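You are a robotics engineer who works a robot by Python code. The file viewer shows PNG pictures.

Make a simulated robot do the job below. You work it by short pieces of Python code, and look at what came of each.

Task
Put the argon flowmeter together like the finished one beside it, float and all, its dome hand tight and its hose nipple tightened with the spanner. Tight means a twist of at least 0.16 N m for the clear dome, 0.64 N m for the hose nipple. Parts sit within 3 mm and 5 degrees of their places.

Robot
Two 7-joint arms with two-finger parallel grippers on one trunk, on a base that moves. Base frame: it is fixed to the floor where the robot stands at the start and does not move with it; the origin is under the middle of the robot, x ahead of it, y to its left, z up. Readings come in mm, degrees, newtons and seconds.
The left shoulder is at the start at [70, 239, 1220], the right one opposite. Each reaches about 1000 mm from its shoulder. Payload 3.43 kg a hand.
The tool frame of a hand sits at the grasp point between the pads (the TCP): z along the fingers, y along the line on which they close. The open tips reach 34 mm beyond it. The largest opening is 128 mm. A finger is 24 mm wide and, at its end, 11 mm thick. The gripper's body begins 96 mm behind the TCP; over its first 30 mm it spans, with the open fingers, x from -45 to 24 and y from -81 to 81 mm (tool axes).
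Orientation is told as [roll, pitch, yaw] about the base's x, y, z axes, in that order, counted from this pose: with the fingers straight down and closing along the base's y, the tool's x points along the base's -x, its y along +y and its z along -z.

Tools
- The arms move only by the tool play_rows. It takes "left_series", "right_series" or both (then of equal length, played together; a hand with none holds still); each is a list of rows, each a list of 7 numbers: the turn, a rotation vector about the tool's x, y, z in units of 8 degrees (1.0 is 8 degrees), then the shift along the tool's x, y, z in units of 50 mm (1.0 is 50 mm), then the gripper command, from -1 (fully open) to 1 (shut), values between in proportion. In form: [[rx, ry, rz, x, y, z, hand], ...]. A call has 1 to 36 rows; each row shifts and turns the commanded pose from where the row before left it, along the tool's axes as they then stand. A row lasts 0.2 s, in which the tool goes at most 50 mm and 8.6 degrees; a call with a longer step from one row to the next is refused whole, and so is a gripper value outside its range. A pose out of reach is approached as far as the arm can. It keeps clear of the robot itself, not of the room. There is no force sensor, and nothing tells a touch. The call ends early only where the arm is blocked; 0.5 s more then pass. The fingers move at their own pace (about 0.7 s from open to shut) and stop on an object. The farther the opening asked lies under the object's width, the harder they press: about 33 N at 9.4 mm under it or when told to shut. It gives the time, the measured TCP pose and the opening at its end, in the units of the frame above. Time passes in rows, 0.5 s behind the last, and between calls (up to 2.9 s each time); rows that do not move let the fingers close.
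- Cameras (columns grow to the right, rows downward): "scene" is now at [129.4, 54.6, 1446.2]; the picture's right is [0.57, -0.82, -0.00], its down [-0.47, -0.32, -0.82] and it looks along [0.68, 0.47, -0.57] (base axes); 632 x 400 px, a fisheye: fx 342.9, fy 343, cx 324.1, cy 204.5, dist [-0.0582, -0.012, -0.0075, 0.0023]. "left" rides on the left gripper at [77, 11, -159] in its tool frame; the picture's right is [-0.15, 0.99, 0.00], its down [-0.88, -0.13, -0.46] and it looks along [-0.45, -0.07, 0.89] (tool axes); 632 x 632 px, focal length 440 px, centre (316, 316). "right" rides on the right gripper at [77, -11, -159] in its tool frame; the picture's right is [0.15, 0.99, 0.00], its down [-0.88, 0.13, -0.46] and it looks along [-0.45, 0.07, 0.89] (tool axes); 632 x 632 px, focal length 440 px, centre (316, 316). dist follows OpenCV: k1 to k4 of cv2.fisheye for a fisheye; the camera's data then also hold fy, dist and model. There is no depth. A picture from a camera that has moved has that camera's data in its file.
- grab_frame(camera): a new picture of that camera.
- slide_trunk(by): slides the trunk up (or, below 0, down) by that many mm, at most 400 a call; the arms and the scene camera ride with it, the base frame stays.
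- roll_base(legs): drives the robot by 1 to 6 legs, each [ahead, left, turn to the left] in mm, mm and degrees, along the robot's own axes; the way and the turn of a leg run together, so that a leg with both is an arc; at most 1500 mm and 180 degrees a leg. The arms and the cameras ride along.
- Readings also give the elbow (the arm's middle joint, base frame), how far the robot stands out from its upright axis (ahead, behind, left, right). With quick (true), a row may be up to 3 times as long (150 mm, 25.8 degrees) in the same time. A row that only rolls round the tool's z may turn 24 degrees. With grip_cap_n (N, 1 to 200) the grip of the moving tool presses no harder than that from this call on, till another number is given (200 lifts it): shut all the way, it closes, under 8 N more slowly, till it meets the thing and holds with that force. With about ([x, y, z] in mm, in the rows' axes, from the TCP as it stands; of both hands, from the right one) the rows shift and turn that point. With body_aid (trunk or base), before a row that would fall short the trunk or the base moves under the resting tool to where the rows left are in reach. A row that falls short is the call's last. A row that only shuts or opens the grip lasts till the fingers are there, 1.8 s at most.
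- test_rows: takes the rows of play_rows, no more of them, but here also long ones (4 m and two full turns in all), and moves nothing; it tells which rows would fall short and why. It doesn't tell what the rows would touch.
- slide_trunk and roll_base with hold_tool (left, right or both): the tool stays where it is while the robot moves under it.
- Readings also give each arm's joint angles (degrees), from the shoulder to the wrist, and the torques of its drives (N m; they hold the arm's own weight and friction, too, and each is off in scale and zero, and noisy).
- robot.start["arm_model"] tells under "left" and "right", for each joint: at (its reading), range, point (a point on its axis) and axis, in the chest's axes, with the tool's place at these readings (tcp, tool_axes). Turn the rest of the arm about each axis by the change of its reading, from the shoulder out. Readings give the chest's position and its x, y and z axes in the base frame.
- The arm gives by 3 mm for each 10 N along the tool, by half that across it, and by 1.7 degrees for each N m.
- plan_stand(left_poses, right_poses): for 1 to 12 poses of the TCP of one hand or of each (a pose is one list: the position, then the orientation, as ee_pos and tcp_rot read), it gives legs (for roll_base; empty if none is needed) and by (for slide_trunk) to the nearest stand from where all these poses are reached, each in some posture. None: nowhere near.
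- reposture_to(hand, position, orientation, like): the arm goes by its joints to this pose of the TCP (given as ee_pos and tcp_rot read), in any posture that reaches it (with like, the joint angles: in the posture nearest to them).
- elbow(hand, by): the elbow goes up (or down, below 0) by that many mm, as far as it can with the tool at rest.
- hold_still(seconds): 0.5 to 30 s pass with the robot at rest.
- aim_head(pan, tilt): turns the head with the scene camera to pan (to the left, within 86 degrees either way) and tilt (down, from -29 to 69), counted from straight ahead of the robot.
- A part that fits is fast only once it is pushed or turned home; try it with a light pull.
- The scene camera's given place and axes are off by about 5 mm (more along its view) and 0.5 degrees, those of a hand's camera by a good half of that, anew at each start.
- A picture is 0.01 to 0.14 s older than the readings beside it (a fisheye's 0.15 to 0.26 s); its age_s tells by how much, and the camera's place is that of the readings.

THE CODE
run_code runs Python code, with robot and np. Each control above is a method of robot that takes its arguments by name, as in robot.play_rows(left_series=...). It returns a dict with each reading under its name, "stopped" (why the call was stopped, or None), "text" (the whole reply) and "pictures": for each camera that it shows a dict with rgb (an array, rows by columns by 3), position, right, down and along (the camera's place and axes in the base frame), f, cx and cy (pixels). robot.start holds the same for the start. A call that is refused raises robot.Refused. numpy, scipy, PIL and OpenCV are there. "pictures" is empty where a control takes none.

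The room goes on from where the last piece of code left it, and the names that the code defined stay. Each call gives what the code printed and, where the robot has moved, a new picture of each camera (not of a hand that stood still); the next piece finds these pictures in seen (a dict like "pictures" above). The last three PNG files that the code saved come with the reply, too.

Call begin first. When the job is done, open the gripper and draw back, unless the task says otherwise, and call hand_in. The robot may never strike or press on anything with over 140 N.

Request:
begin()

```text
The code runs in /workdir/runs/start0.
time_s: 0.0
left_ee_pos: [334.7, 452.5, 1214.1]
left_tcp_rot: [-0.1, 0.1, 0.0]
left_grip_width: 127.9
left_joint angles: [18.2, 118.0, 4.6, 127.1, 125.6, -91.8, 34.3]
left_joint torques: [3.87, 17.88, 7.23, -4.45, 0.24, -0.08, 0.17]
left_elbow: [36.4, 617.3, 1422.7]
right_ee_pos: [559.7, 11.2, 1296.4]
right_tcp_rot: [0.1, 0.0, 0.0]
right_grip_width: 128.0
right_joint angles: [110.8, 9.4, -70.0, 80.3, -72.0, 115.2, -101.3]
right_joint torques: [17.7, 2.65, 7.56, -2.11, -0.12, 0.17, -0.15]
right_elbow: [467.6, -278.7, 1383.0]
trunk travel left (down, up): [-700.0, 240.0]
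robot x, y, heading: [5.2, 4.8, -0.1]
stands out: [607.0, 299.0, 707.0, 356.0]
chest position: [3.4, 2.0, 1219.7]
chest axes: [[1.0, 0.0, -0.003], [0.0, 1.0, -0.0018], [0.003, 0.0018, 1.0]]
head pan, tilt: [34.7, 34.4]
at 0 s; pictures: scene, right, left
```

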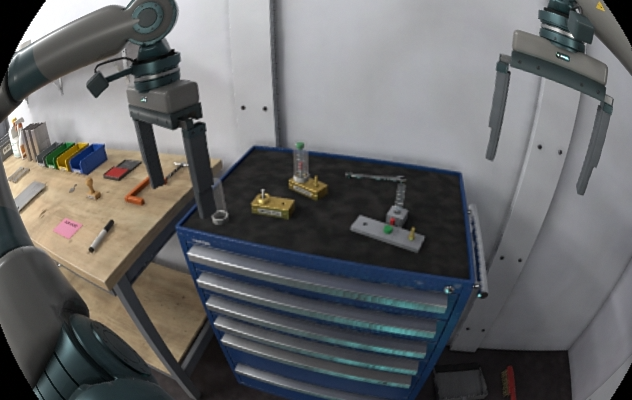

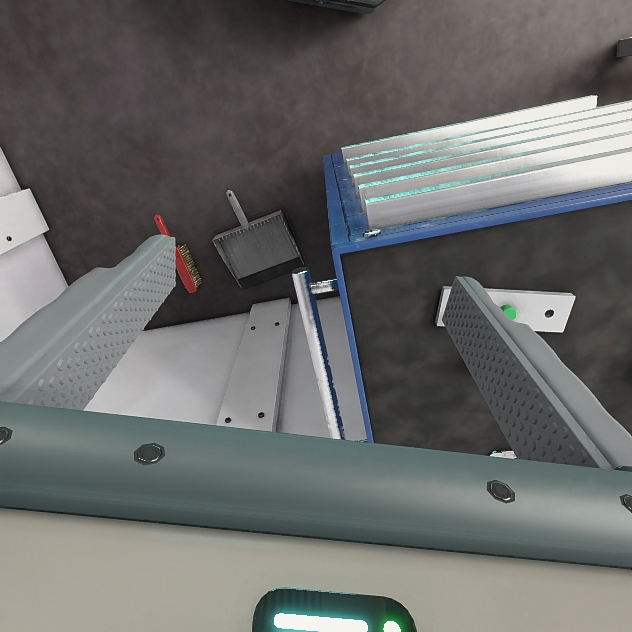

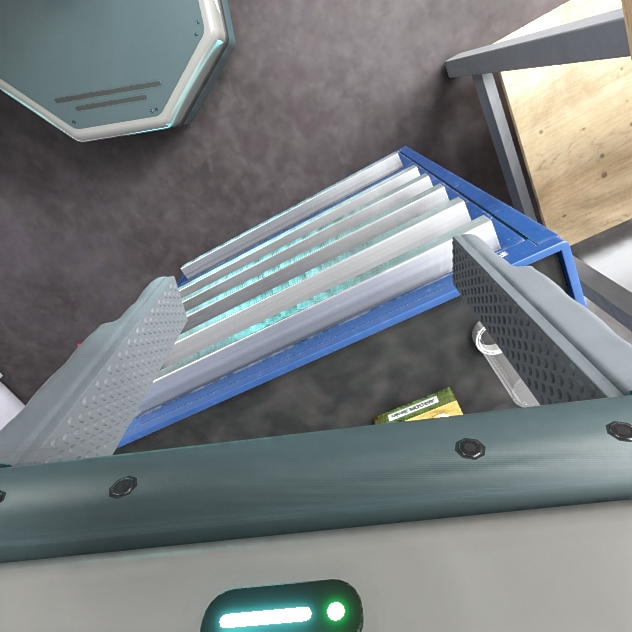

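```python
import numpy as np, cv2
from PIL import Image
s=robot.start
for k,v in s.items():
    if k not in('pictures','text'): print(k,v)
for c,p in s['pictures'].items():
    print(c,{k:v for k,v in p.items() if k!='rgb'})
im=s['pictures']['scene']['rgb']
Image.fromarray(im[130:290,170:480]).resize((1550,800),Image.LANCZOS).save('a.png')
```

```text
stopped None
time_s 0.0
left_ee_pos [334.7, 452.5, 1214.1]
left_tcp_rot [-0.1, 0.1, 0.0]
left_grip_width 127.9
left_joint angles [18.2, 118.0, 4.6, 127.1, 125.6, -91.8, 34.3]
left_joint torques [3.87, 17.88, 7.23, -4.45, 0.24, -0.08, 0.17]
left_elbow [36.4, 617.3, 1422.7]
right_ee_pos [559.7, 11.2, 1296.4]
right_tcp_rot [0.1, 0.0, 0.0]
right_grip_width 128.0
right_joint angles [110.8, 9.4, -70.0, 80.3, -72.0, 115.2, -101.3]
right_joint torques [17.7, 2.65, 7.56, -2.11, -0.12, 0.17, -0.15]
right_elbow [467.6, -278.7, 1383.0]
trunk travel left (down, up) [-700.0, 240.0]
robot x, y, heading [5.2, 4.8, -0.1]
stands out [607.0, 299.0, 707.0, 356.0]
chest position [3.4, 2.0, 1219.7]
chest axes [[1.0, 0.0, -0.003], [0.0, 1.0, -0.0018], [0.003, 0.0018, 1.0]]
head pan, tilt [34.7, 34.4]
arm_model {'left': {'at': [18.19, 117.97, 4.6, 127.15, 125.63, -91.79, 34.3], 'range': [[-66.0, 170.0], [-23.0, 147.0], [-147.0, 147.0], [2.0, 144.0], [-164.0, 164.0], [-115.0, 115.0], [-172.0, 172.0]], 'point': [[66.3, 161.1, 0.8], [66.3, 237.3, 1.0], [47.3, 350.7, 58.4], [33.2, 614.0, 204.8], [136.4, 575.5, 227.6], [325.4, 446.6, 235.4], [325.7, 446.7, 180.4]], 'axis': [[0.0, -1.0, -0.0018], [0.9491, -0.0006, 0.315], [0.1478, -0.8824, -0.4468], [0.3534, 0.469, -0.8094], [-0.8255, 0.5633, -0.034], [-0.5635, -0.8261, -0.0049], [-0.005, -0.0026, 1.0]], 'slides': [False, False, False, False, False, False, False], 'tcp': [326.6, 447.2, -0.6], 'tool_axes':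 [[-1.0, 0.0, -0.005], [-0.0001, 1.0, 0.0026], [0.005, 0.0026, -1.0]]}, 'right': {'at': [110.76, 9.38, -70.05, 80.31, -71.96, 115.16, -101.34], 'range': [[-66.0, 170.0], [-23.0, 147.0], [-147.0, 147.0], [2.0, 144.0], [-164.0, 164.0], [-115.0, 115.0], [-172.0, 172.0]], 'point': [[66.3, -165.5, 0.3], [66.3, -241.6, 0.1], [184.8, -262.7, 45.4], [461.8, -281.5, 163.3], [510.3, -196.4, 218.8], [550.6, 6.4, 317.0], [550.9, 6.6, 262.0]], 'axis': [[0.0, -1.0, -0.0018], [0.3573, 0.0017, -0.934], [0.9215, -0.1636, 0.3522], [-0.3878, -0.3382, 0.8575], [0.1761, 0.886, 0.429], [-0.9804, 0.197, -0.0045], [0.0053, 0.0034, -1.0]], 'slides': [False, False, False, False, False, False, False], 'tcp': [551.8, 7.2, 81.0], 'tool_axes': [[-1.0, 0.0004, -0.0053], [0.0003, 1.0, 0.0034], [0.0053, 0.0034, -1.0]]}}
scene {'position': array([ 129.4,   54.6, 1446.2]), 'right': array([ 5.699e-01, -8.217e-01, -2.000e-04]), 'down': array([-0.4667, -0.3235, -0.8231]), 'along': array([ 0.6763,  0.4693, -0.5678]), 'f': 342.9, 'cx': 324.1, 'cy': 204.5, 'fy': 343.0, 'dist': array([-0.0582, -0.012 , -0.0075,  0.0023]), 'model': 'fisheye', 'age_s': 0.207}
right {'position': array([ 484.1,    1.6, 1455.3]), 'right': array([-0.147 ,  0.9892,  0.003 ]), 'down': array([0.8807, 0.1295, 0.4556]), 'along': array([ 0.4503,  0.0696, -0.8902]), 'f': 440.2, 'cx': 316.0, 'cy': 316.0, 'age_s': 0.046}
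left {'position': array([ 258.5,  463.4, 1373.9]), 'right': array([ 0.1461,  0.9892, -0.0017]), 'down': array([ 0.8814, -0.1294,  0.4543]), 'along': array([ 0.4493, -0.0678, -0.8908]), 'f': 440.2, 'cx': 316.0, 'cy': 316.0, 'age_s': 0.053}
at 0 s; pictures: a.png
```

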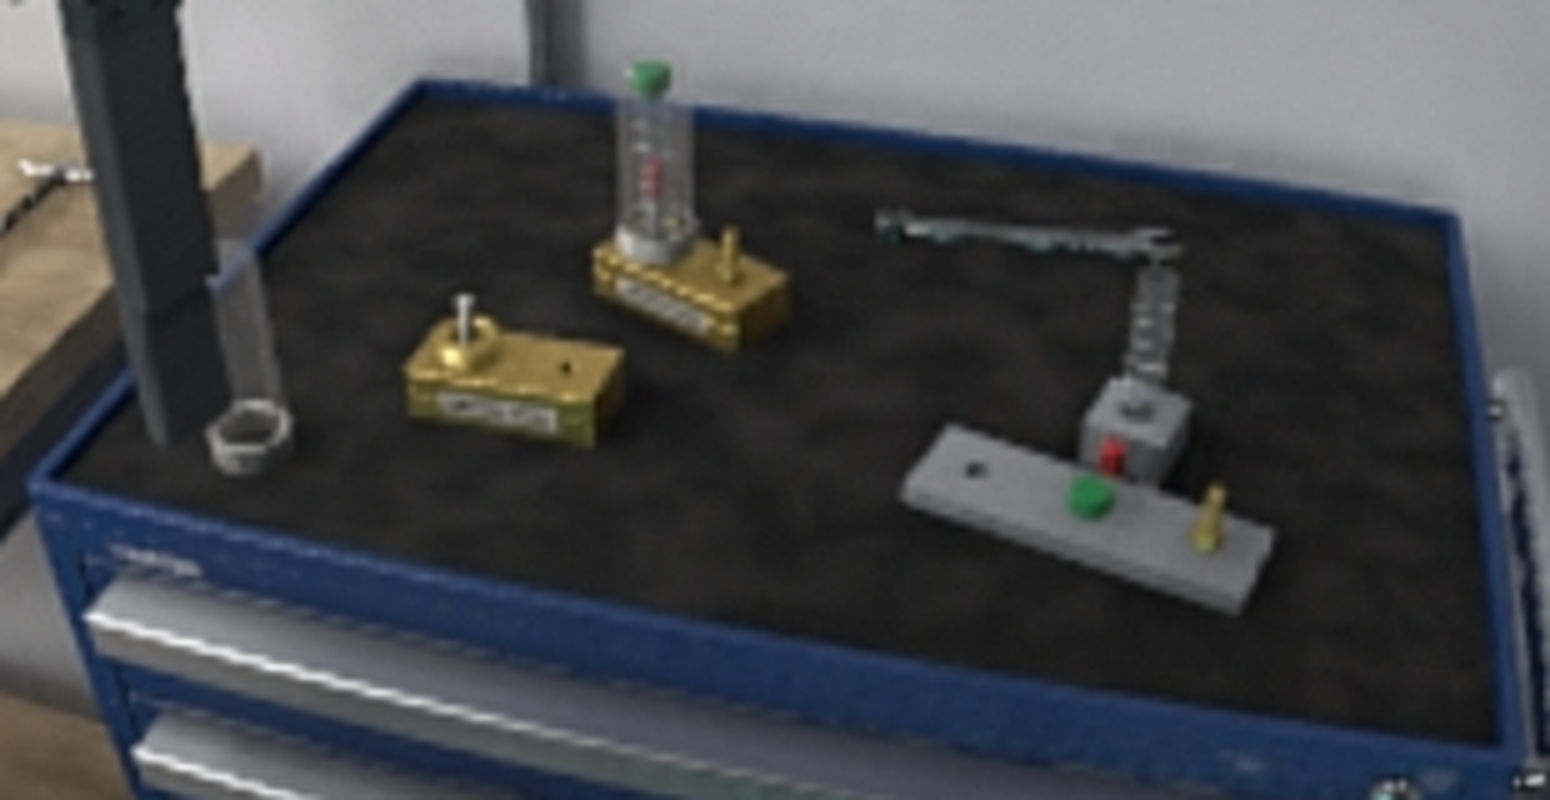

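```python
from scipy.spatial.transform import Rotation as Ro
np.set_printoptions(precision=2,suppress=True,linewidth=160)
R0=np.diag([-1.,1,-1])
def rpy2R(r): return Ro.from_euler('xyz',r,degrees=True).as_matrix()@R0
def R2rpy(R): return Ro.from_matrix(R@R0.T).as_euler('xyz',degrees=True)
def ray(p,u,v):
    if p.get('model')=='fisheye':
        K=np.array([[p['f'],0,p['cx']],[0,p['fy'],p['cy']],[0,0,1]])
        x,y=cv2.fisheye.undistortPoints(np.array([[[u,v]]],float),K,np.array(p['dist'],float))[0,0]
    else:
        x,y=(u-p['cx'])/p['f'],(v-p['cy'])/p['f']
    d=x*np.array(p['right'])+y*np.array(p['down'])+np.array(p['along'])
    return np.array(p['position'],float),d/np.linalg.norm(d)
def proj(p,X):
    X=np.atleast_2d(np.array(X,float))-p['position']
    c=np.stack([X@p['right'],X@p['down'],X@p['along']],1)
    if p.get('model')=='fisheye':
        K=np.array([[p['f'],0,p['cx']],[0,p['fy'],p['cy']],[0,0,1]])
        o=cv2.fisheye.distortPoints((c[:,:2]/c[:,2:])[None].copy(),K,np.array(p['dist'],float))[0]
    else: o=c[:,:2]/c[:,2:]*p['f']+[p['cx'],p['cy']]
    return o[0] if len(o)==1 else o
def onz(p,u,v,z):
    o,d=ray(p,u,v); return o+d*(z-o[2])/d[2]
def tri(obs):
    A=np.zeros((3,3));b=np.zeros(3);rs=[]
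    for p,u,v in obs:
        o,d=ray(p,u,v);M=np.eye(3)-np.outer(d,d);A+=M;b+=M@o;rs.append((o,M))
    X=np.linalg.solve(A,b)
    return X,np.array([np.linalg.norm(M@(X-o)) for o,M in rs])
P=s['pictures']
print(tri([(P['scene'],177,228),(P['left'],570,243)]))
print(tri([(P['scene'],473,283),(P['right'],333,248)]))
print(tri([(P['scene'],388,229),(P['right'],508,312)]))
print(tri([(P['scene'],365,224),(P['right'],549,313)]))
print(tri([(P['scene'],220,219),(P['left'],491,339)]))
```

```text
(array([418.73, 683.81, 967.9 ]), array([2.33, 2.33]))
(array([640.8 ,  47.75, 968.47]), array([1.66, 1.66]))
(array([685.66, 268.84, 980.24]), array([1.17, 1.17]))
(array([683.88, 325.41, 970.38]), array([1.43, 1.43]))
(array([503.29, 607.83, 980.33]), array([5.32, 5.32]))
at 0 s; pictures: none, as the robot has not moved
```

```python
def z2(u,v): return u/5+170-0.4,v/5+130-0.4
for n,(u,v),z in [('FL',(35,485),968),('FR',(1515,755),968),('BL',(420,83),968),('BR',(1455,215),968),('dome',(250,450),962),('post',(465,350),992),('hole',(565,367),987),('bodyFL',(408,372),987),('bodyFR',(597,402),987),('model',(655,245),992),('modelnip',(730,275),987),('spL',(885,225),965),('spR',(1165,243),965),('tube',(1135,408),995),('float',(1112,470),974),('cap',(1090,505),974),('nip',(1207,545),974)]:
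    print(n,onz(P['scene'],*z2(u,v),z))
```

```text
FL [418.79 689.09 968.  ]
FR [647.87  52.12 968.  ]
BL [848.57 844.14 968.  ]
BR [1080.31  203.11  968.  ]
dome [508.89 626.25 962.  ]
post [602.94 563.88 992.  ]
hole [625.09 519.16 987.  ]
bodyFL [578.14 579.54 987.  ]
bodyFR [611.65 488.13 987.  ]
model [733.77 549.24 992.  ]
modelnip [738.12 503.67 987.  ]
spL [862.03 485.07 965.  ]
spR [938.79 343.51 965.  ]
tube [739.3  275.48 995.  ]
float [717.01 274.01 974.  ]
cap [688.32 271.22 974.  ]
nip [692.21 215.07 974.  ]
at 0 s; pictures: none, as the robot has not moved
```

```python
print('bench leg',onz(P['left'],450,68,0))
print('base corners',[onz(P['left'],u,v,200) for u,v in [(222,38),(168,125),(80,140)]])
print('bench corner',onz(P['scene'],108,287,900),onz(P['scene'],108,287,800))
def camsave(p,name,scale=1):
    im=Image.fromarray(p['rgb']); 
    if scale!=1: im=im.resize((int(im.width*scale),int(im.height*scale)),Image.LANCZOS)
    im.save(name)
r=robot.aim_head(pan=70,tilt=50); print(r['text']); 
camsave(robot.grab_frame(camera='scene')['pictures']['scene'],'a.png',1.5)
r=robot.aim_head(pan=-30,tilt=35)
camsave(robot.grab_frame(camera='scene')['pictures']['scene'],'b.png',1.5)
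r=robot.aim_head(pan=30,tilt=40)
```

```text
bench leg [255.16 830.11   0.  ]
base corners [array([120.38, 266.66, 200.  ]), array([277.66,  91.76, 200.  ]), array([ 278.85, -135.2 ,  200.  ])]
bench corner [190.91 736.41 900.  ] [202.17 861.23 800.  ]
time_s: 1.4
left_ee_pos: [334.4, 452.5, 1213.9]
left_tcp_rot: [-0.1, 0.1, 0.0]
left_grip_width: 127.9
left_joint angles: [18.2, 117.9, 4.5, 127.1, 125.7, -91.8, 34.3]
left_joint torques: [3.88, 17.55, 7.27, -5.4, 0.22, -0.17, 0.04]
left_elbow: [36.4, 617.3, 1422.7]
right_ee_pos: [559.6, 11.4, 1296.6]
right_tcp_rot: [0.0, 0.1, 0.0]
right_grip_width: 128.0
right_joint angles: [110.8, 9.3, -70.1, 80.2, -71.9, 115.2, -101.3]
right_joint torques: [17.75, 3.36, 7.68, -1.79, -0.05, 0.14, -0.15]
right_elbow: [467.6, -278.7, 1383.0]
trunk travel left (down, up): [-700.0, 240.0]
robot x, y, heading: [5.2, 4.8, -0.1]
stands out: [607.0, 299.0, 707.0, 355.0]
chest position: [3.4, 2.0, 1219.7]
chest axes: [[1.0, 0.0, -0.003], [0.0, 1.0, -0.0018], [0.003, 0.0018, 1.0]]
head pan, tilt: [70.0, 49.9]
at 5 s; pictures: scene, a.png, b.png
```

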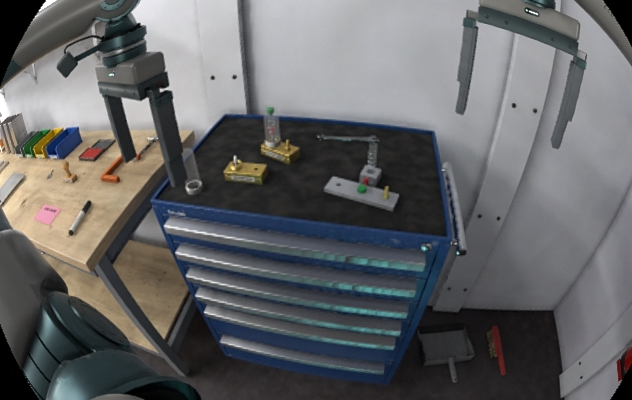

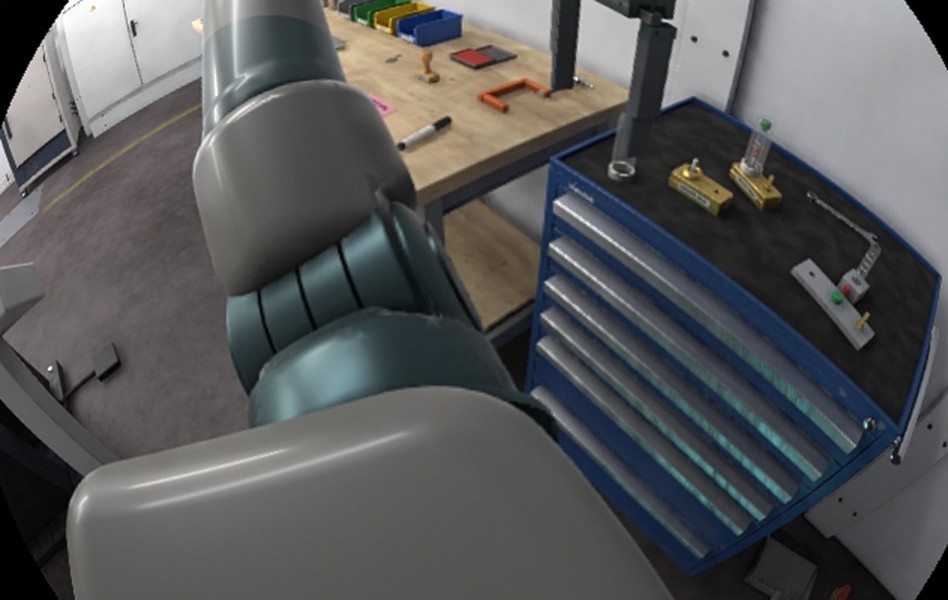

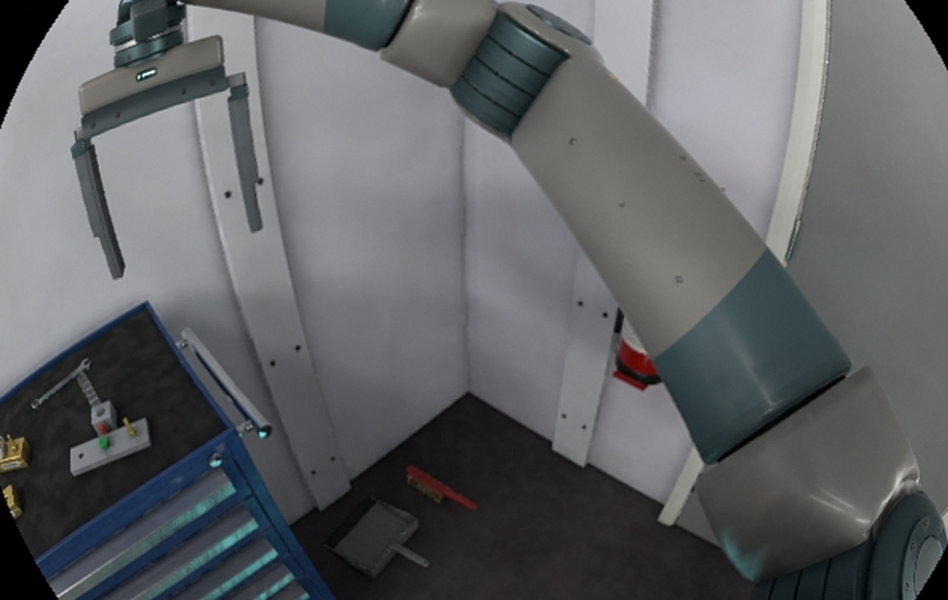

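```python
r=robot.roll_base(legs=[[105,220,0],[0,0,19.6]]); print(r['text'])
r=robot.aim_head(pan=0,tilt=42)
```

```text
time_s: 8.6
left_ee_pos: [262.2, 759.3, 1214.3]
left_tcp_rot: [0.0, 0.0, 20.0]
left_grip_width: 127.9
left_joint angles: [18.3, 117.9, 4.5, 127.1, 125.7, -91.9, 34.3]
left_joint torques: [4.12, 17.94, 7.94, -5.01, 0.24, -0.03, 0.14]
left_elbow: [-75.4, 808.8, 1421.5]
right_ee_pos: [624.8, 423.4, 1297.3]
right_tcp_rot: [-0.1, 0.1, 20.0]
right_grip_width: 128.0
right_joint angles: [110.8, 9.3, -70.1, 80.2, -71.9, 115.2, -101.4]
right_joint torques: [17.64, 2.91, 7.31, -2.58, -0.14, 0.06, -0.19]
right_elbow: [637.1, 116.5, 1380.3]
trunk travel left (down, up): [-700.0, 240.0]
robot x, y, heading: [102.3, 219.6, 20.1]
stands out: [607.0, 299.0, 708.0, 355.0]
chest position: [105.8, 223.9, 1220.1]
chest axes: [[0.9394, 0.3429, -0.0028], [-0.3429, 0.9394, -0.002], [0.0019, 0.0029, 1.0]]
head pan, tilt: [29.9, 40.1]
at 10 s; pictures: scene, right, left
```

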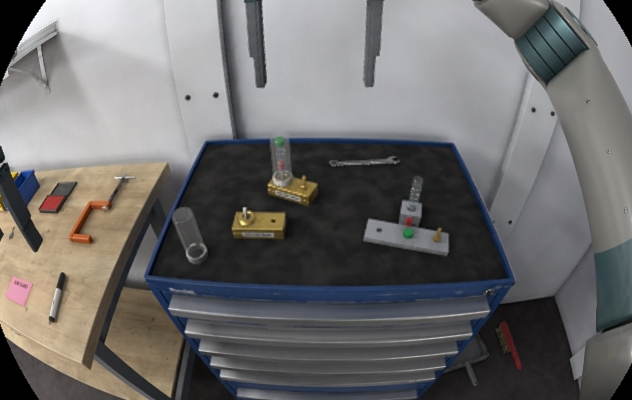

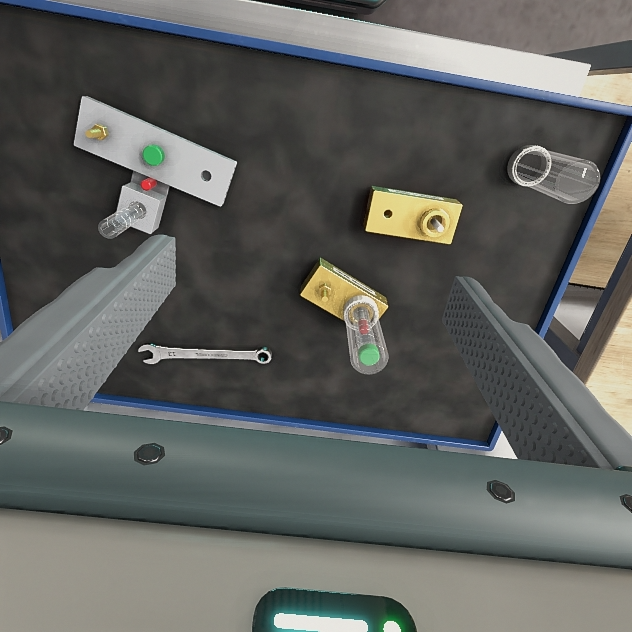

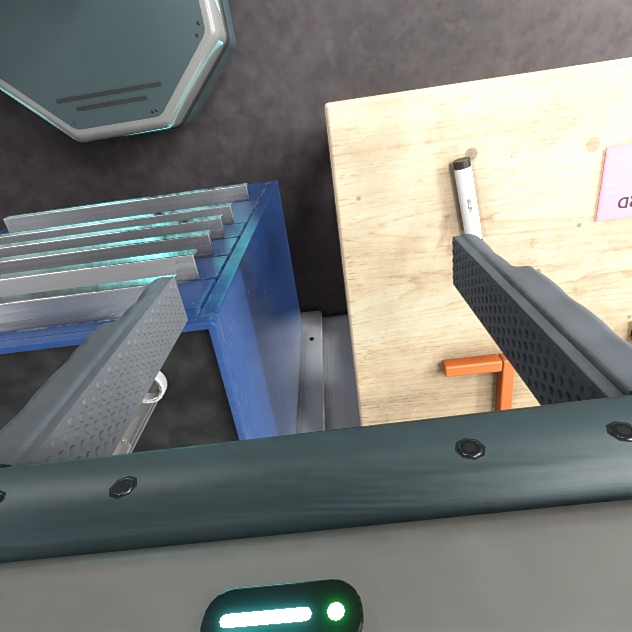

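```python
ST={}
def upd(r):
    for h in('left','right'):
        if h+'_ee_pos' in r:
            ST[h]=dict(p=np.array(r[h+'_ee_pos'],float),R=rpy2R(r[h+'_tcp_rot']),w=r[h+'_grip_width'],q=r[h+'_joint angles'],tq=r[h+'_joint torques'],el=r[h+'_elbow'],rpy=r[h+'_tcp_rot'])
    ST['t']=r.get('time_s')
    return r
upd(r)
G={'left':-1.,'right':-1.}
def w2g(w): return float(np.clip(1-2*w/128.,-1,1))
def show(h):
    a=ST[h]; print(h,'p',a['p'],'rpy',a['rpy'],'w',a['w'],'q',a['q'],'el',a['el'],'t',ST['t'])
def crop(p,u,v,hw,name=None,sc=None,hh=None):
    hh=hh or hw
    im=Image.fromarray(p['rgb']).crop((int(u-hw),int(v-hh),int(u+hw),int(v+hh)))
    sc=sc or 900/(2*hw)
    im=im.resize((int(im.width*sc),int(im.height*sc)),Image.BICUBIC)
    if name: im.save(name)
    return im
V0=dict(seen)
crop(seen['right'],150,170,100,'a.png');crop(seen['right'],390,280,110,'b.png')
crop(seen['scene'],315,200,150,'c.png',sc=5,hh=75)
```

```text
at 10 s; pictures: a.png, b.png, c.png
```

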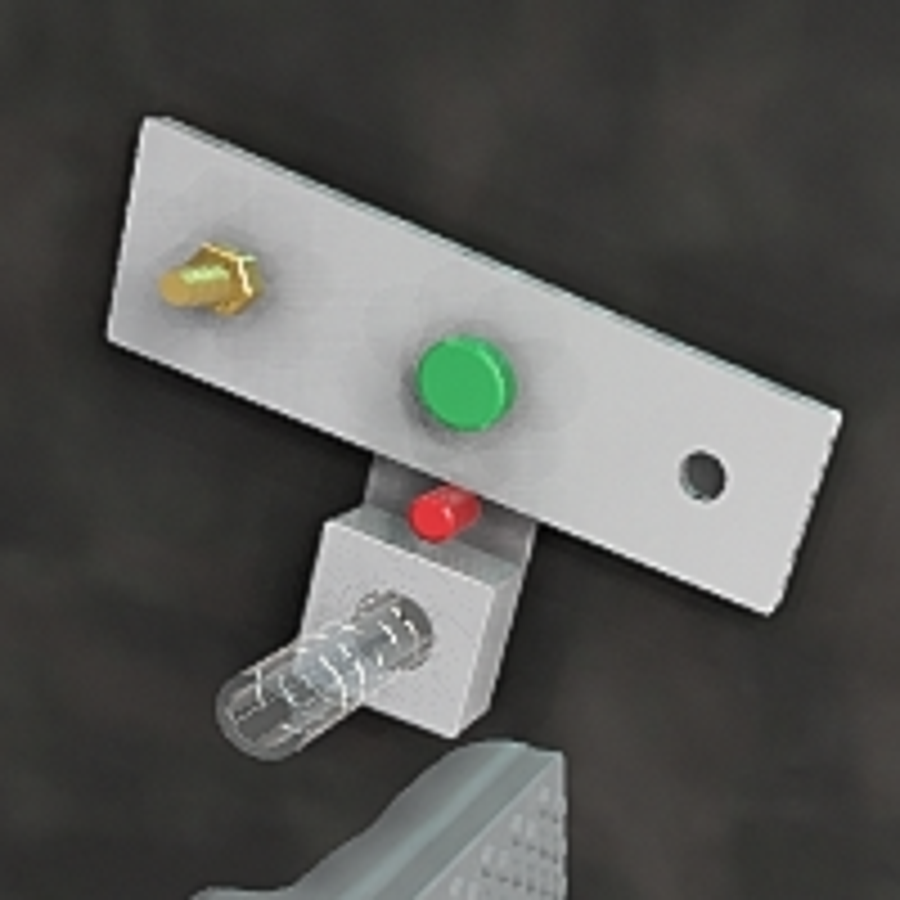

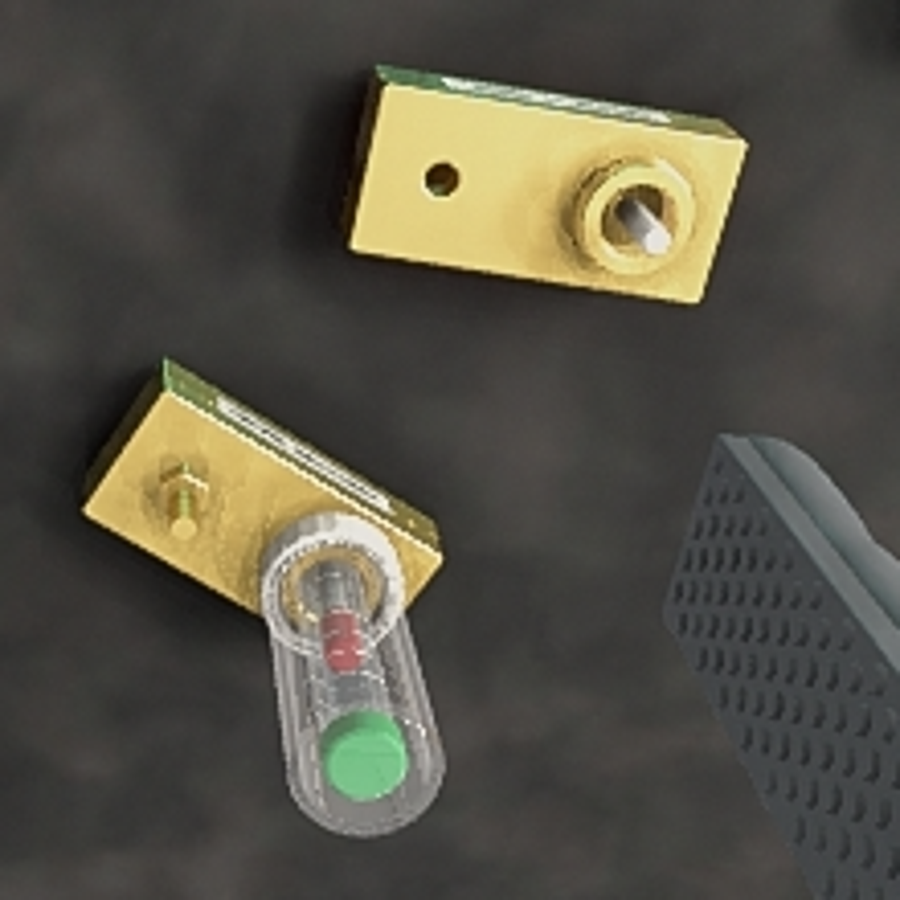

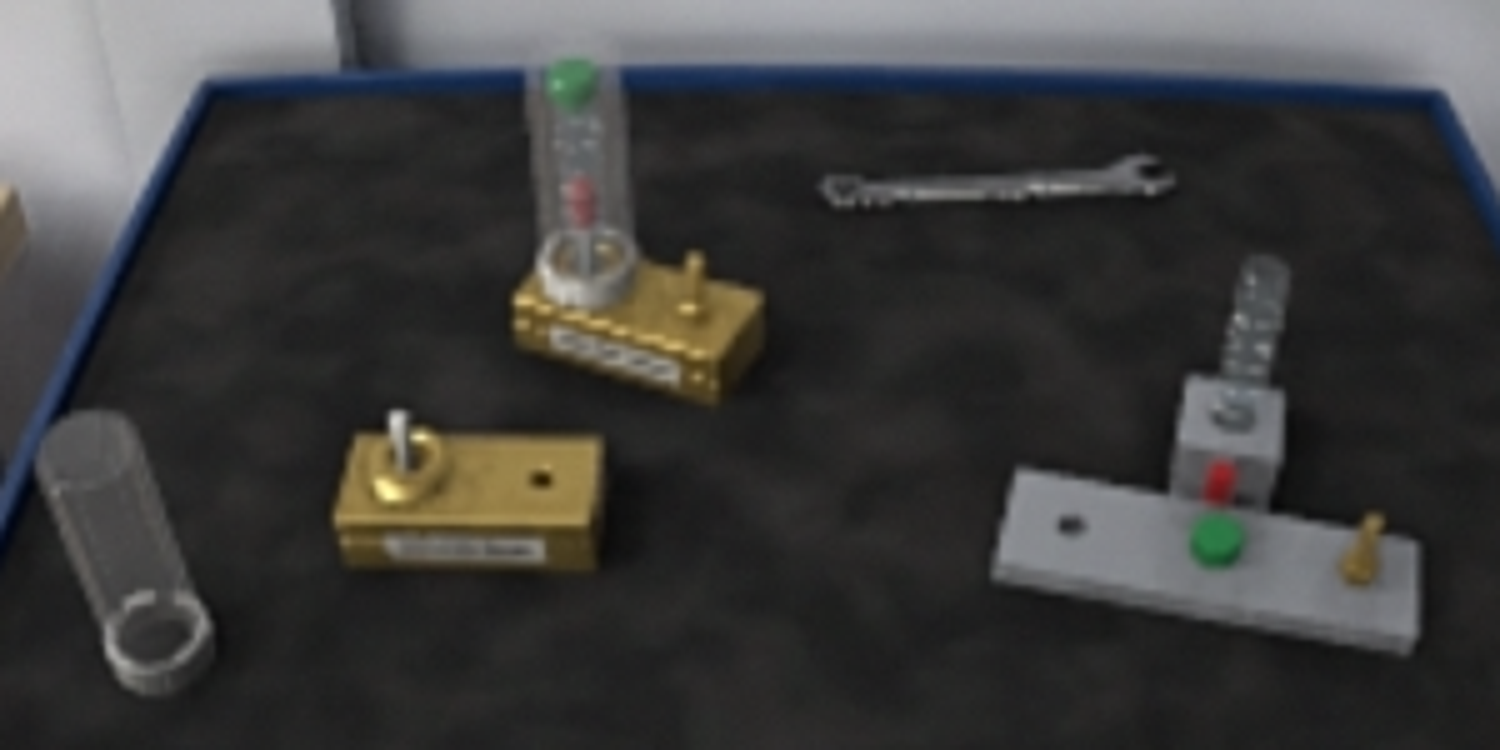

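```python
Y0=20.
ef=np.array([np.cos(np.radians(Y0)),np.sin(np.radians(Y0)),0]); el=np.array([-ef[1],ef[0],0]); ez=np.array([0,0,1.])
def Rz(a): return Ro.from_euler('z',a,degrees=True).as_matrix()
def Rt(yaw,tilt=0,roll=0):
    # tilt>0: fingers point forward (along yaw direction)
    return Rz(yaw)@Ro.from_euler('y',-tilt,degrees=True).as_matrix()@Ro.from_euler('x',roll,degrees=True).as_matrix()@R0
def mkrows(p0,Ra,wps,g,step=30,astep=7):
    rows=[];p=np.array(p0,float);R=Ra.copy()
    for wp in wps:
        p1=np.array(wp[0],float);R1=R if wp[1] is None else wp[1]
        st=wp[2] if len(wp)>2 else step
        rv=Ro.from_matrix(R.T@R1).as_rotvec()
        n=int(max(1,np.ceil(np.linalg.norm(p1-p)/st-1e-6),np.ceil(np.degrees(np.linalg.norm(rv))/astep-1e-6)))
        dp=(p1-p)/n;dR=Ro.from_rotvec(rv/n).as_matrix()
        for i in range(n):
            rows.append([float(x) for x in np.degrees(rv/n)/8]+[float(x) for x in R.T@dp/50]+[g])
            R=R@dR
        p=p1
    return rows
LAST={}
def play(h,rows,**kw):
    for i in range(0,len(rows),36):
        r=upd(robot.play_rows(**{h+'_series':rows[i:i+36]},**kw))
        if r['stopped']: print('STOPPED',r['stopped']); break
    LAST['r']=r
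    return r
def path(h,wps,step=30,astep=7,test=False,**kw):
    rows=mkrows(ST[h]['p'],ST[h]['R'],wps,G[h],step,astep)
    if test: 
        return robot.test_rows(**{h+'_series':rows[:36]})['text']
    return play(h,rows,**kw)
def go(h,p,R=None,**kw): return path(h,[(p,R)],**kw)
def grip(h,w,**kw):
    G[h]=w2g(w); return play(h,[[0,0,0,0,0,0,G[h]]],**kw)
def snap(c):
    r=robot.grab_frame(camera=c); p=dict(r['pictures'][c]); upd(r)
    if c in('left','right'): p['tp']=ST[c]['p'].copy();p['tR']=ST[c]['R'].copy();p['hand']=c
    return p
for n,(u,v),z in [('nip',(101,133),975),('cap',(153,155),985),('float',(148,184),990),('tube',(137,210),995),('hole',(206,175),972),('bhole',(388,214),990),('pin',(435,222),1000),('model',(361,311),1000),('dome',(529,166),965),('spL',(265,356),962),('spR',(150,354),962)]:
    print(n,onz(V0['right'],u,v,z))
r=go('right',[680,290,1150],Rt(20)); print(r['text'])
V={}
V['r1']=snap('right')
```

```text
nip [694.4  211.95 975.  ]
cap [686.79 267.61 985.  ]
float [714.95 273.62 990.  ]
tube [744.2  273.29 995.  ]
hole [682.81 320.31 972.  ]
bhole [623.4  507.52 990.  ]
pin [ 605.65  552.68 1000.  ]
model [ 731.61  538.37 1000.  ]
dome [512.13 618.21 965.  ]
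spL [863.16 474.1  962.  ]
spR [932.53 339.76 962.  ]
time_s: 12.5
left_ee_pos: [263.5, 757.4, 1214.7]
left_tcp_rot: [0.0, 0.0, 20.0]
left_grip_width: 127.9
left_joint angles: [18.4, 117.7, 4.2, 127.2, 125.4, -91.8, 34.3]
left_joint torques: [5.02, 17.64, 7.95, -5.08, 0.18, -0.08, 0.06]
left_elbow: [-71.0, 811.7, 1422.1]
right_ee_pos: [678.9, 290.4, 1151.2]
right_tcp_rot: [-0.1, 0.1, 20.0]
right_grip_width: 128.0
right_joint angles: [108.4, 32.2, -89.5, 103.5, -72.5, 96.2, -107.6]
right_joint torques: [16.64, -0.58, 9.06, -1.66, -0.08, 0.21, -0.21]
right_elbow: [658.7, -47.4, 1342.2]
right joints allow a turn about the tool's z of: [310.0, -60.0]
trunk travel left (down, up): [-700.0, 240.0]
robot x, y, heading: [102.3, 219.6, 20.0]
stands out: [614.0, 299.0, 707.0, 505.0]
chest position: [107.2, 222.2, 1221.1]
chest axes: [[0.9395, 0.3425, -0.0029], [-0.3425, 0.9395, -0.0011], [0.0024, 0.002, 1.0]]
head pan, tilt: [0.0, 42.0]
at 13 s; pictures: scene, right
```

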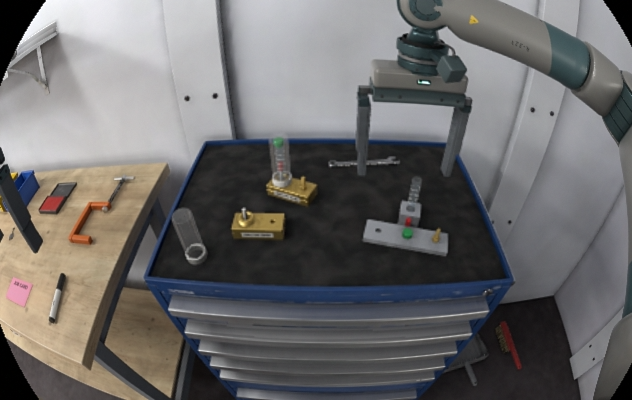

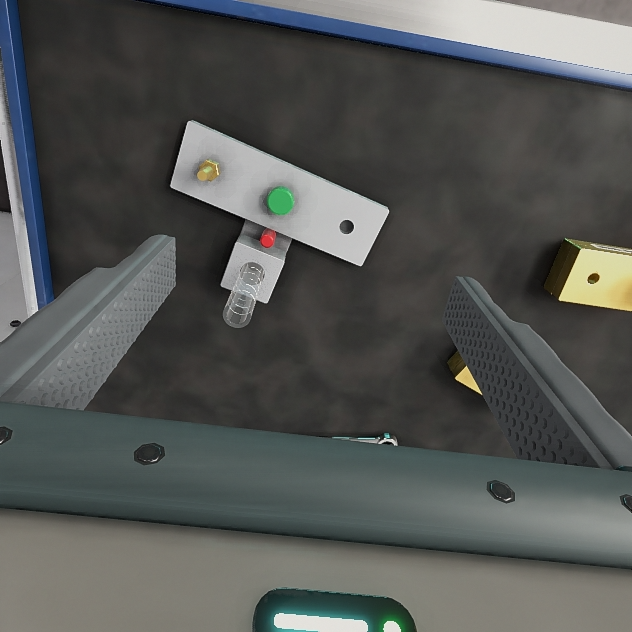

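```python
r=path('right',[([640,255,1130],Rt(20,20)),([645,255,1060],Rt(20,45))]); show('right')
V['r2']=snap('right')
u,v=proj(V['r2'],[715,262,1010]); crop(V['r2'],u,v,150,'a.png')
```

```text
right p [ 646.4  254.  1075.2] rpy [-0.1, -39.7, 19.9] w 128.0 q [104.6, 39.2, -98.2, 144.0, -121.1, 92.3, -74.2] el [657.0, -96.2, 1302.7] t 14.3
at 14 s; pictures: scene, right, a.png
```

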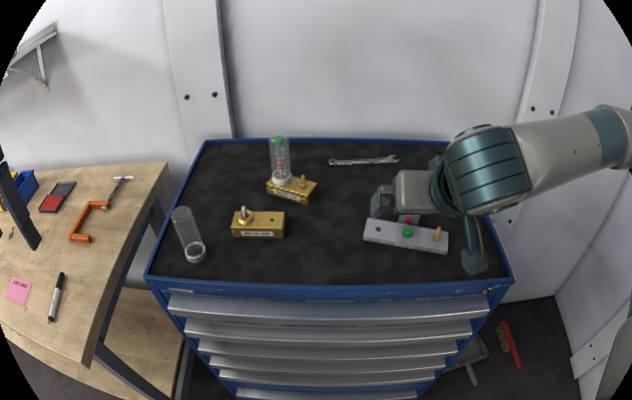

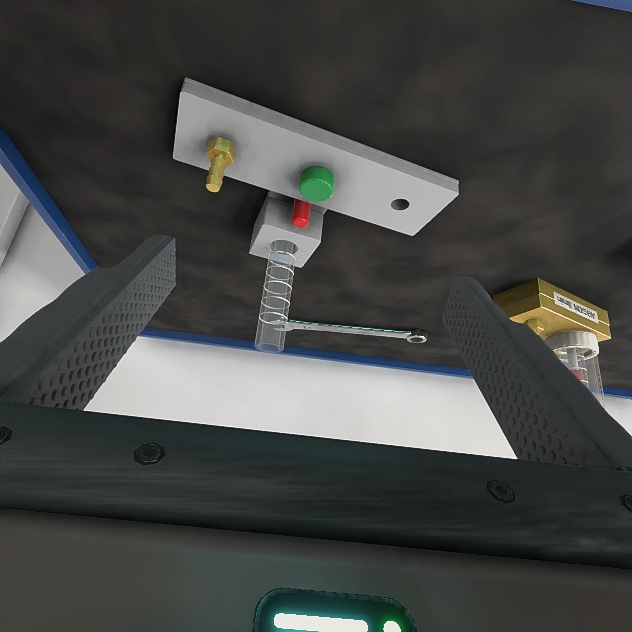

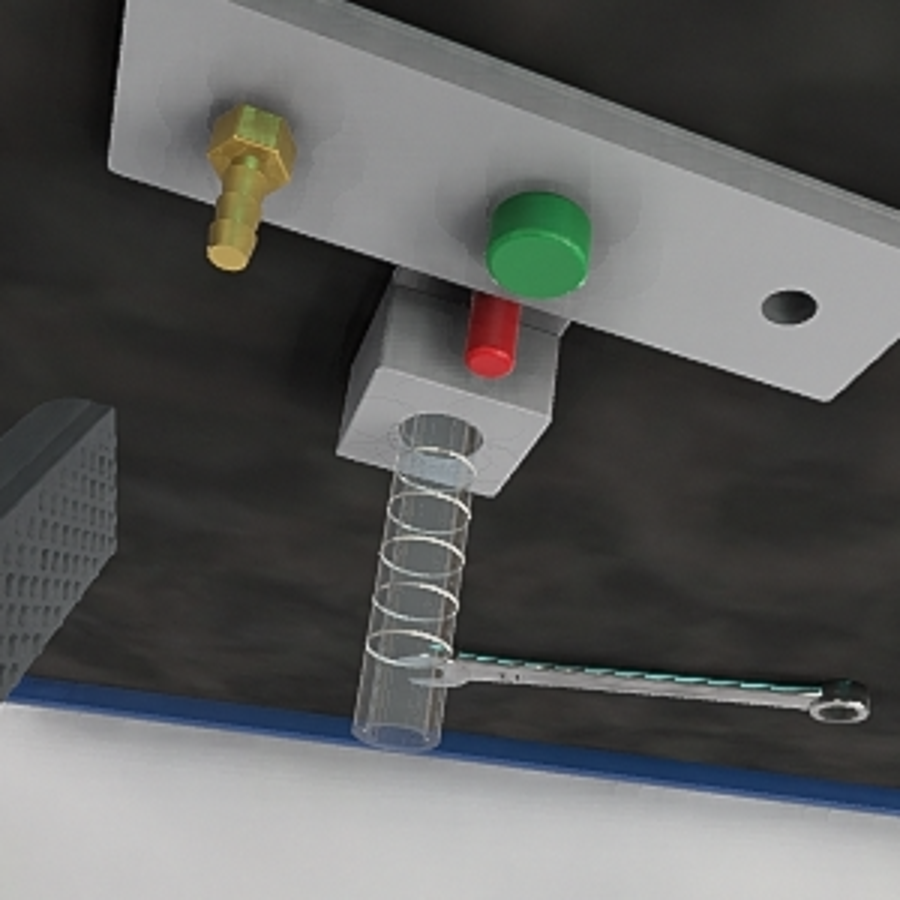

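```python
print(LAST['r']['text'])
def path(h,wps,step=30,astep=7,test=False,**kw):
    rows=mkrows(ST[h]['p'],ST[h]['R'],wps,G[h],step,astep)
    if test: 
        return robot.test_rows(**{h+'_series':rows[:36]})['text']
    r=play(h,rows,**kw)
    e=ST[h]['p']-np.array(wps[-1][0])
    if np.linalg.norm(e)>4: print('OFF by',e,[l for l in r['text'].split('\n') if not l.startswith(('left_','right_','chest','head','stands','trunk','robot','time'))])
    return r
r=path('right',[([660,255,1170],Rt(20,25)),([700,400,1170],Rt(50,25)),([690,455,1100],Rt(65,40))]); show('right')
V['r3']=snap('right')
u,v=proj(V['r3'],[735,535,1030]); crop(V['r3'],u,v,150,'a.png')
```

```text
time_s: 14.3
left_ee_pos: [263.8, 757.5, 1214.7]
left_tcp_rot: [0.0, 0.0, 20.0]
left_grip_width: 127.9
left_joint angles: [18.2, 118.0, 4.7, 126.7, 125.8, -92.1, 34.0]
left_joint torques: [4.88, 17.47, 6.69, -4.88, 0.27, -0.2, 0.17]
left_elbow: [-71.0, 812.1, 1419.9]
right_ee_pos: [646.4, 254.0, 1075.2]
right_tcp_rot: [-0.1, -39.7, 19.9]
right_grip_width: 128.0
right_joint angles: [104.6, 39.2, -98.2, 144.0, -121.1, 92.3, -74.2]
right_joint torques: [13.14, -3.38, 7.05, -0.87, -0.74, 0.43, -0.19]
right_elbow: [657.0, -96.2, 1302.7]
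right hand out of reach, approached as far as the arm can: row 7 (row 7: joint 4 at its end (1 is at the shoulder); short by 14.0 mm and 5.0 degrees)
right joints allow a turn about the tool's z of: [260.0, -120.0]
trunk travel left (down, up): [-700.0, 240.0]
robot x, y, heading: [102.3, 219.6, 20.0]
stands out: [553.0, 299.0, 706.0, 557.0]
chest position: [106.8, 223.0, 1216.8]
chest axes: [[0.9395, 0.3425, -0.0028], [-0.3425, 0.9395, -0.001], [0.0023, 0.0019, 1.0]]
head pan, tilt: [0.0, 42.0]
right p [ 688.   457.5 1099.8] rpy [-0.1, -40.1, 65.2] w 128.0 q [97.1, 29.0, -89.0, 113.7, -110.6, 61.7, -133.4] el [675.4, -16.8, 1272.0] t 17.6
at 18 s; pictures: scene, right, a.png
```

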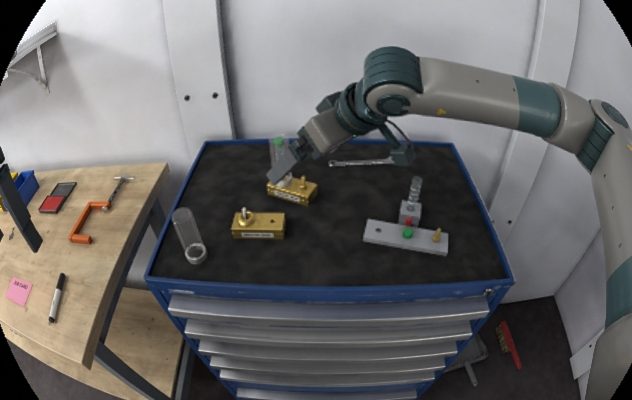

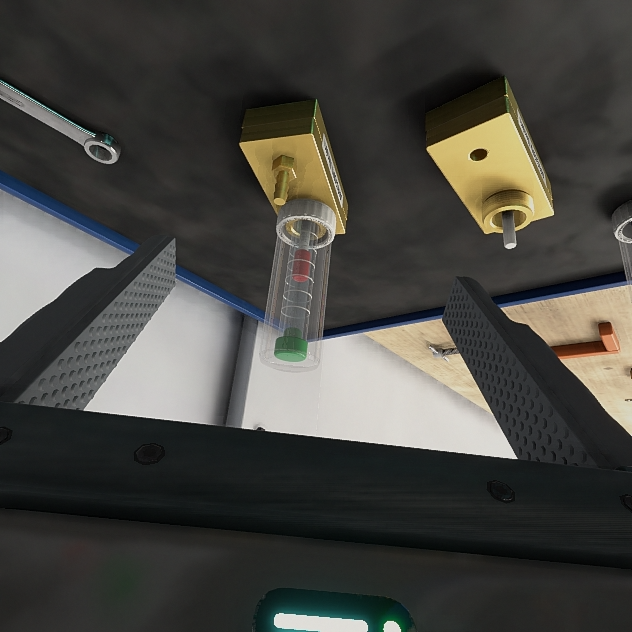

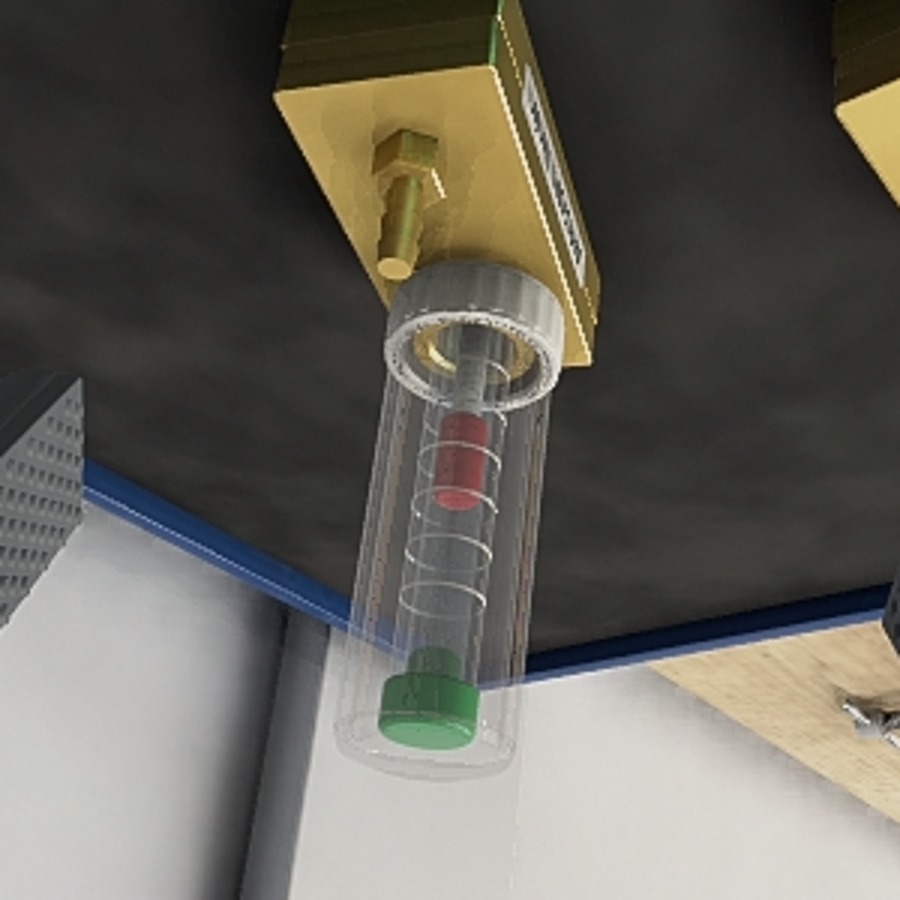

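```python
r=path('right',[([680,440,1170],Rt(50,20)),([650,420,1160],Rt(20))]); show('right')
V['r4']=snap('right')
r=go('right',[660,410,1160],Rt(-70),astep=8); show('right')
V['r5']=snap('right')
r=go('right',[660,410,1160],Rt(-160),astep=8); show('right')
V['r6']=snap('right')
r=go('right',[660,410,1160],Rt(-245),astep=8); show('right')
V['r7']=snap('right')
for k,n in zip(['r4','r5','r6'],'abc'): camsave(V[k],n+'.png',1.5)
```

```text
right p [ 652.   419.5 1160.3] rpy [0.1, -0.3, 19.8] w 128.0 q [110.0, 15.4, -91.0, 90.8, -70.9, 93.7, -103.9] el [650.6, 79.9, 1364.4] t 20.1
right p [ 658.8  410.4 1159.8] rpy [-0.5, -0.3, -69.8] w 128.0 q [117.0, 15.4, -101.7, 90.3, -63.7, 86.5, -18.9] el [635.8, 68.6, 1405.5] t 23.1
right p [ 661.   408.1 1160.2] rpy [-0.2, 0.0, -160.2] w 128.0 q [126.7, 12.6, -116.6, 90.7, -53.2, 75.2, 64.8] el [603.4, 76.9, 1462.7] t 26.1
right p [ 659.4  410.7 1158.8] rpy [0.0, 0.1, 115.0] w 128.0 q [135.3, 6.7, -130.5, 90.6, -40.1, 66.2, 140.7] el [561.4, 102.9, 1509.1] t 28.8
at 29 s; pictures: scene, right, a.png, b.png, c.png
```

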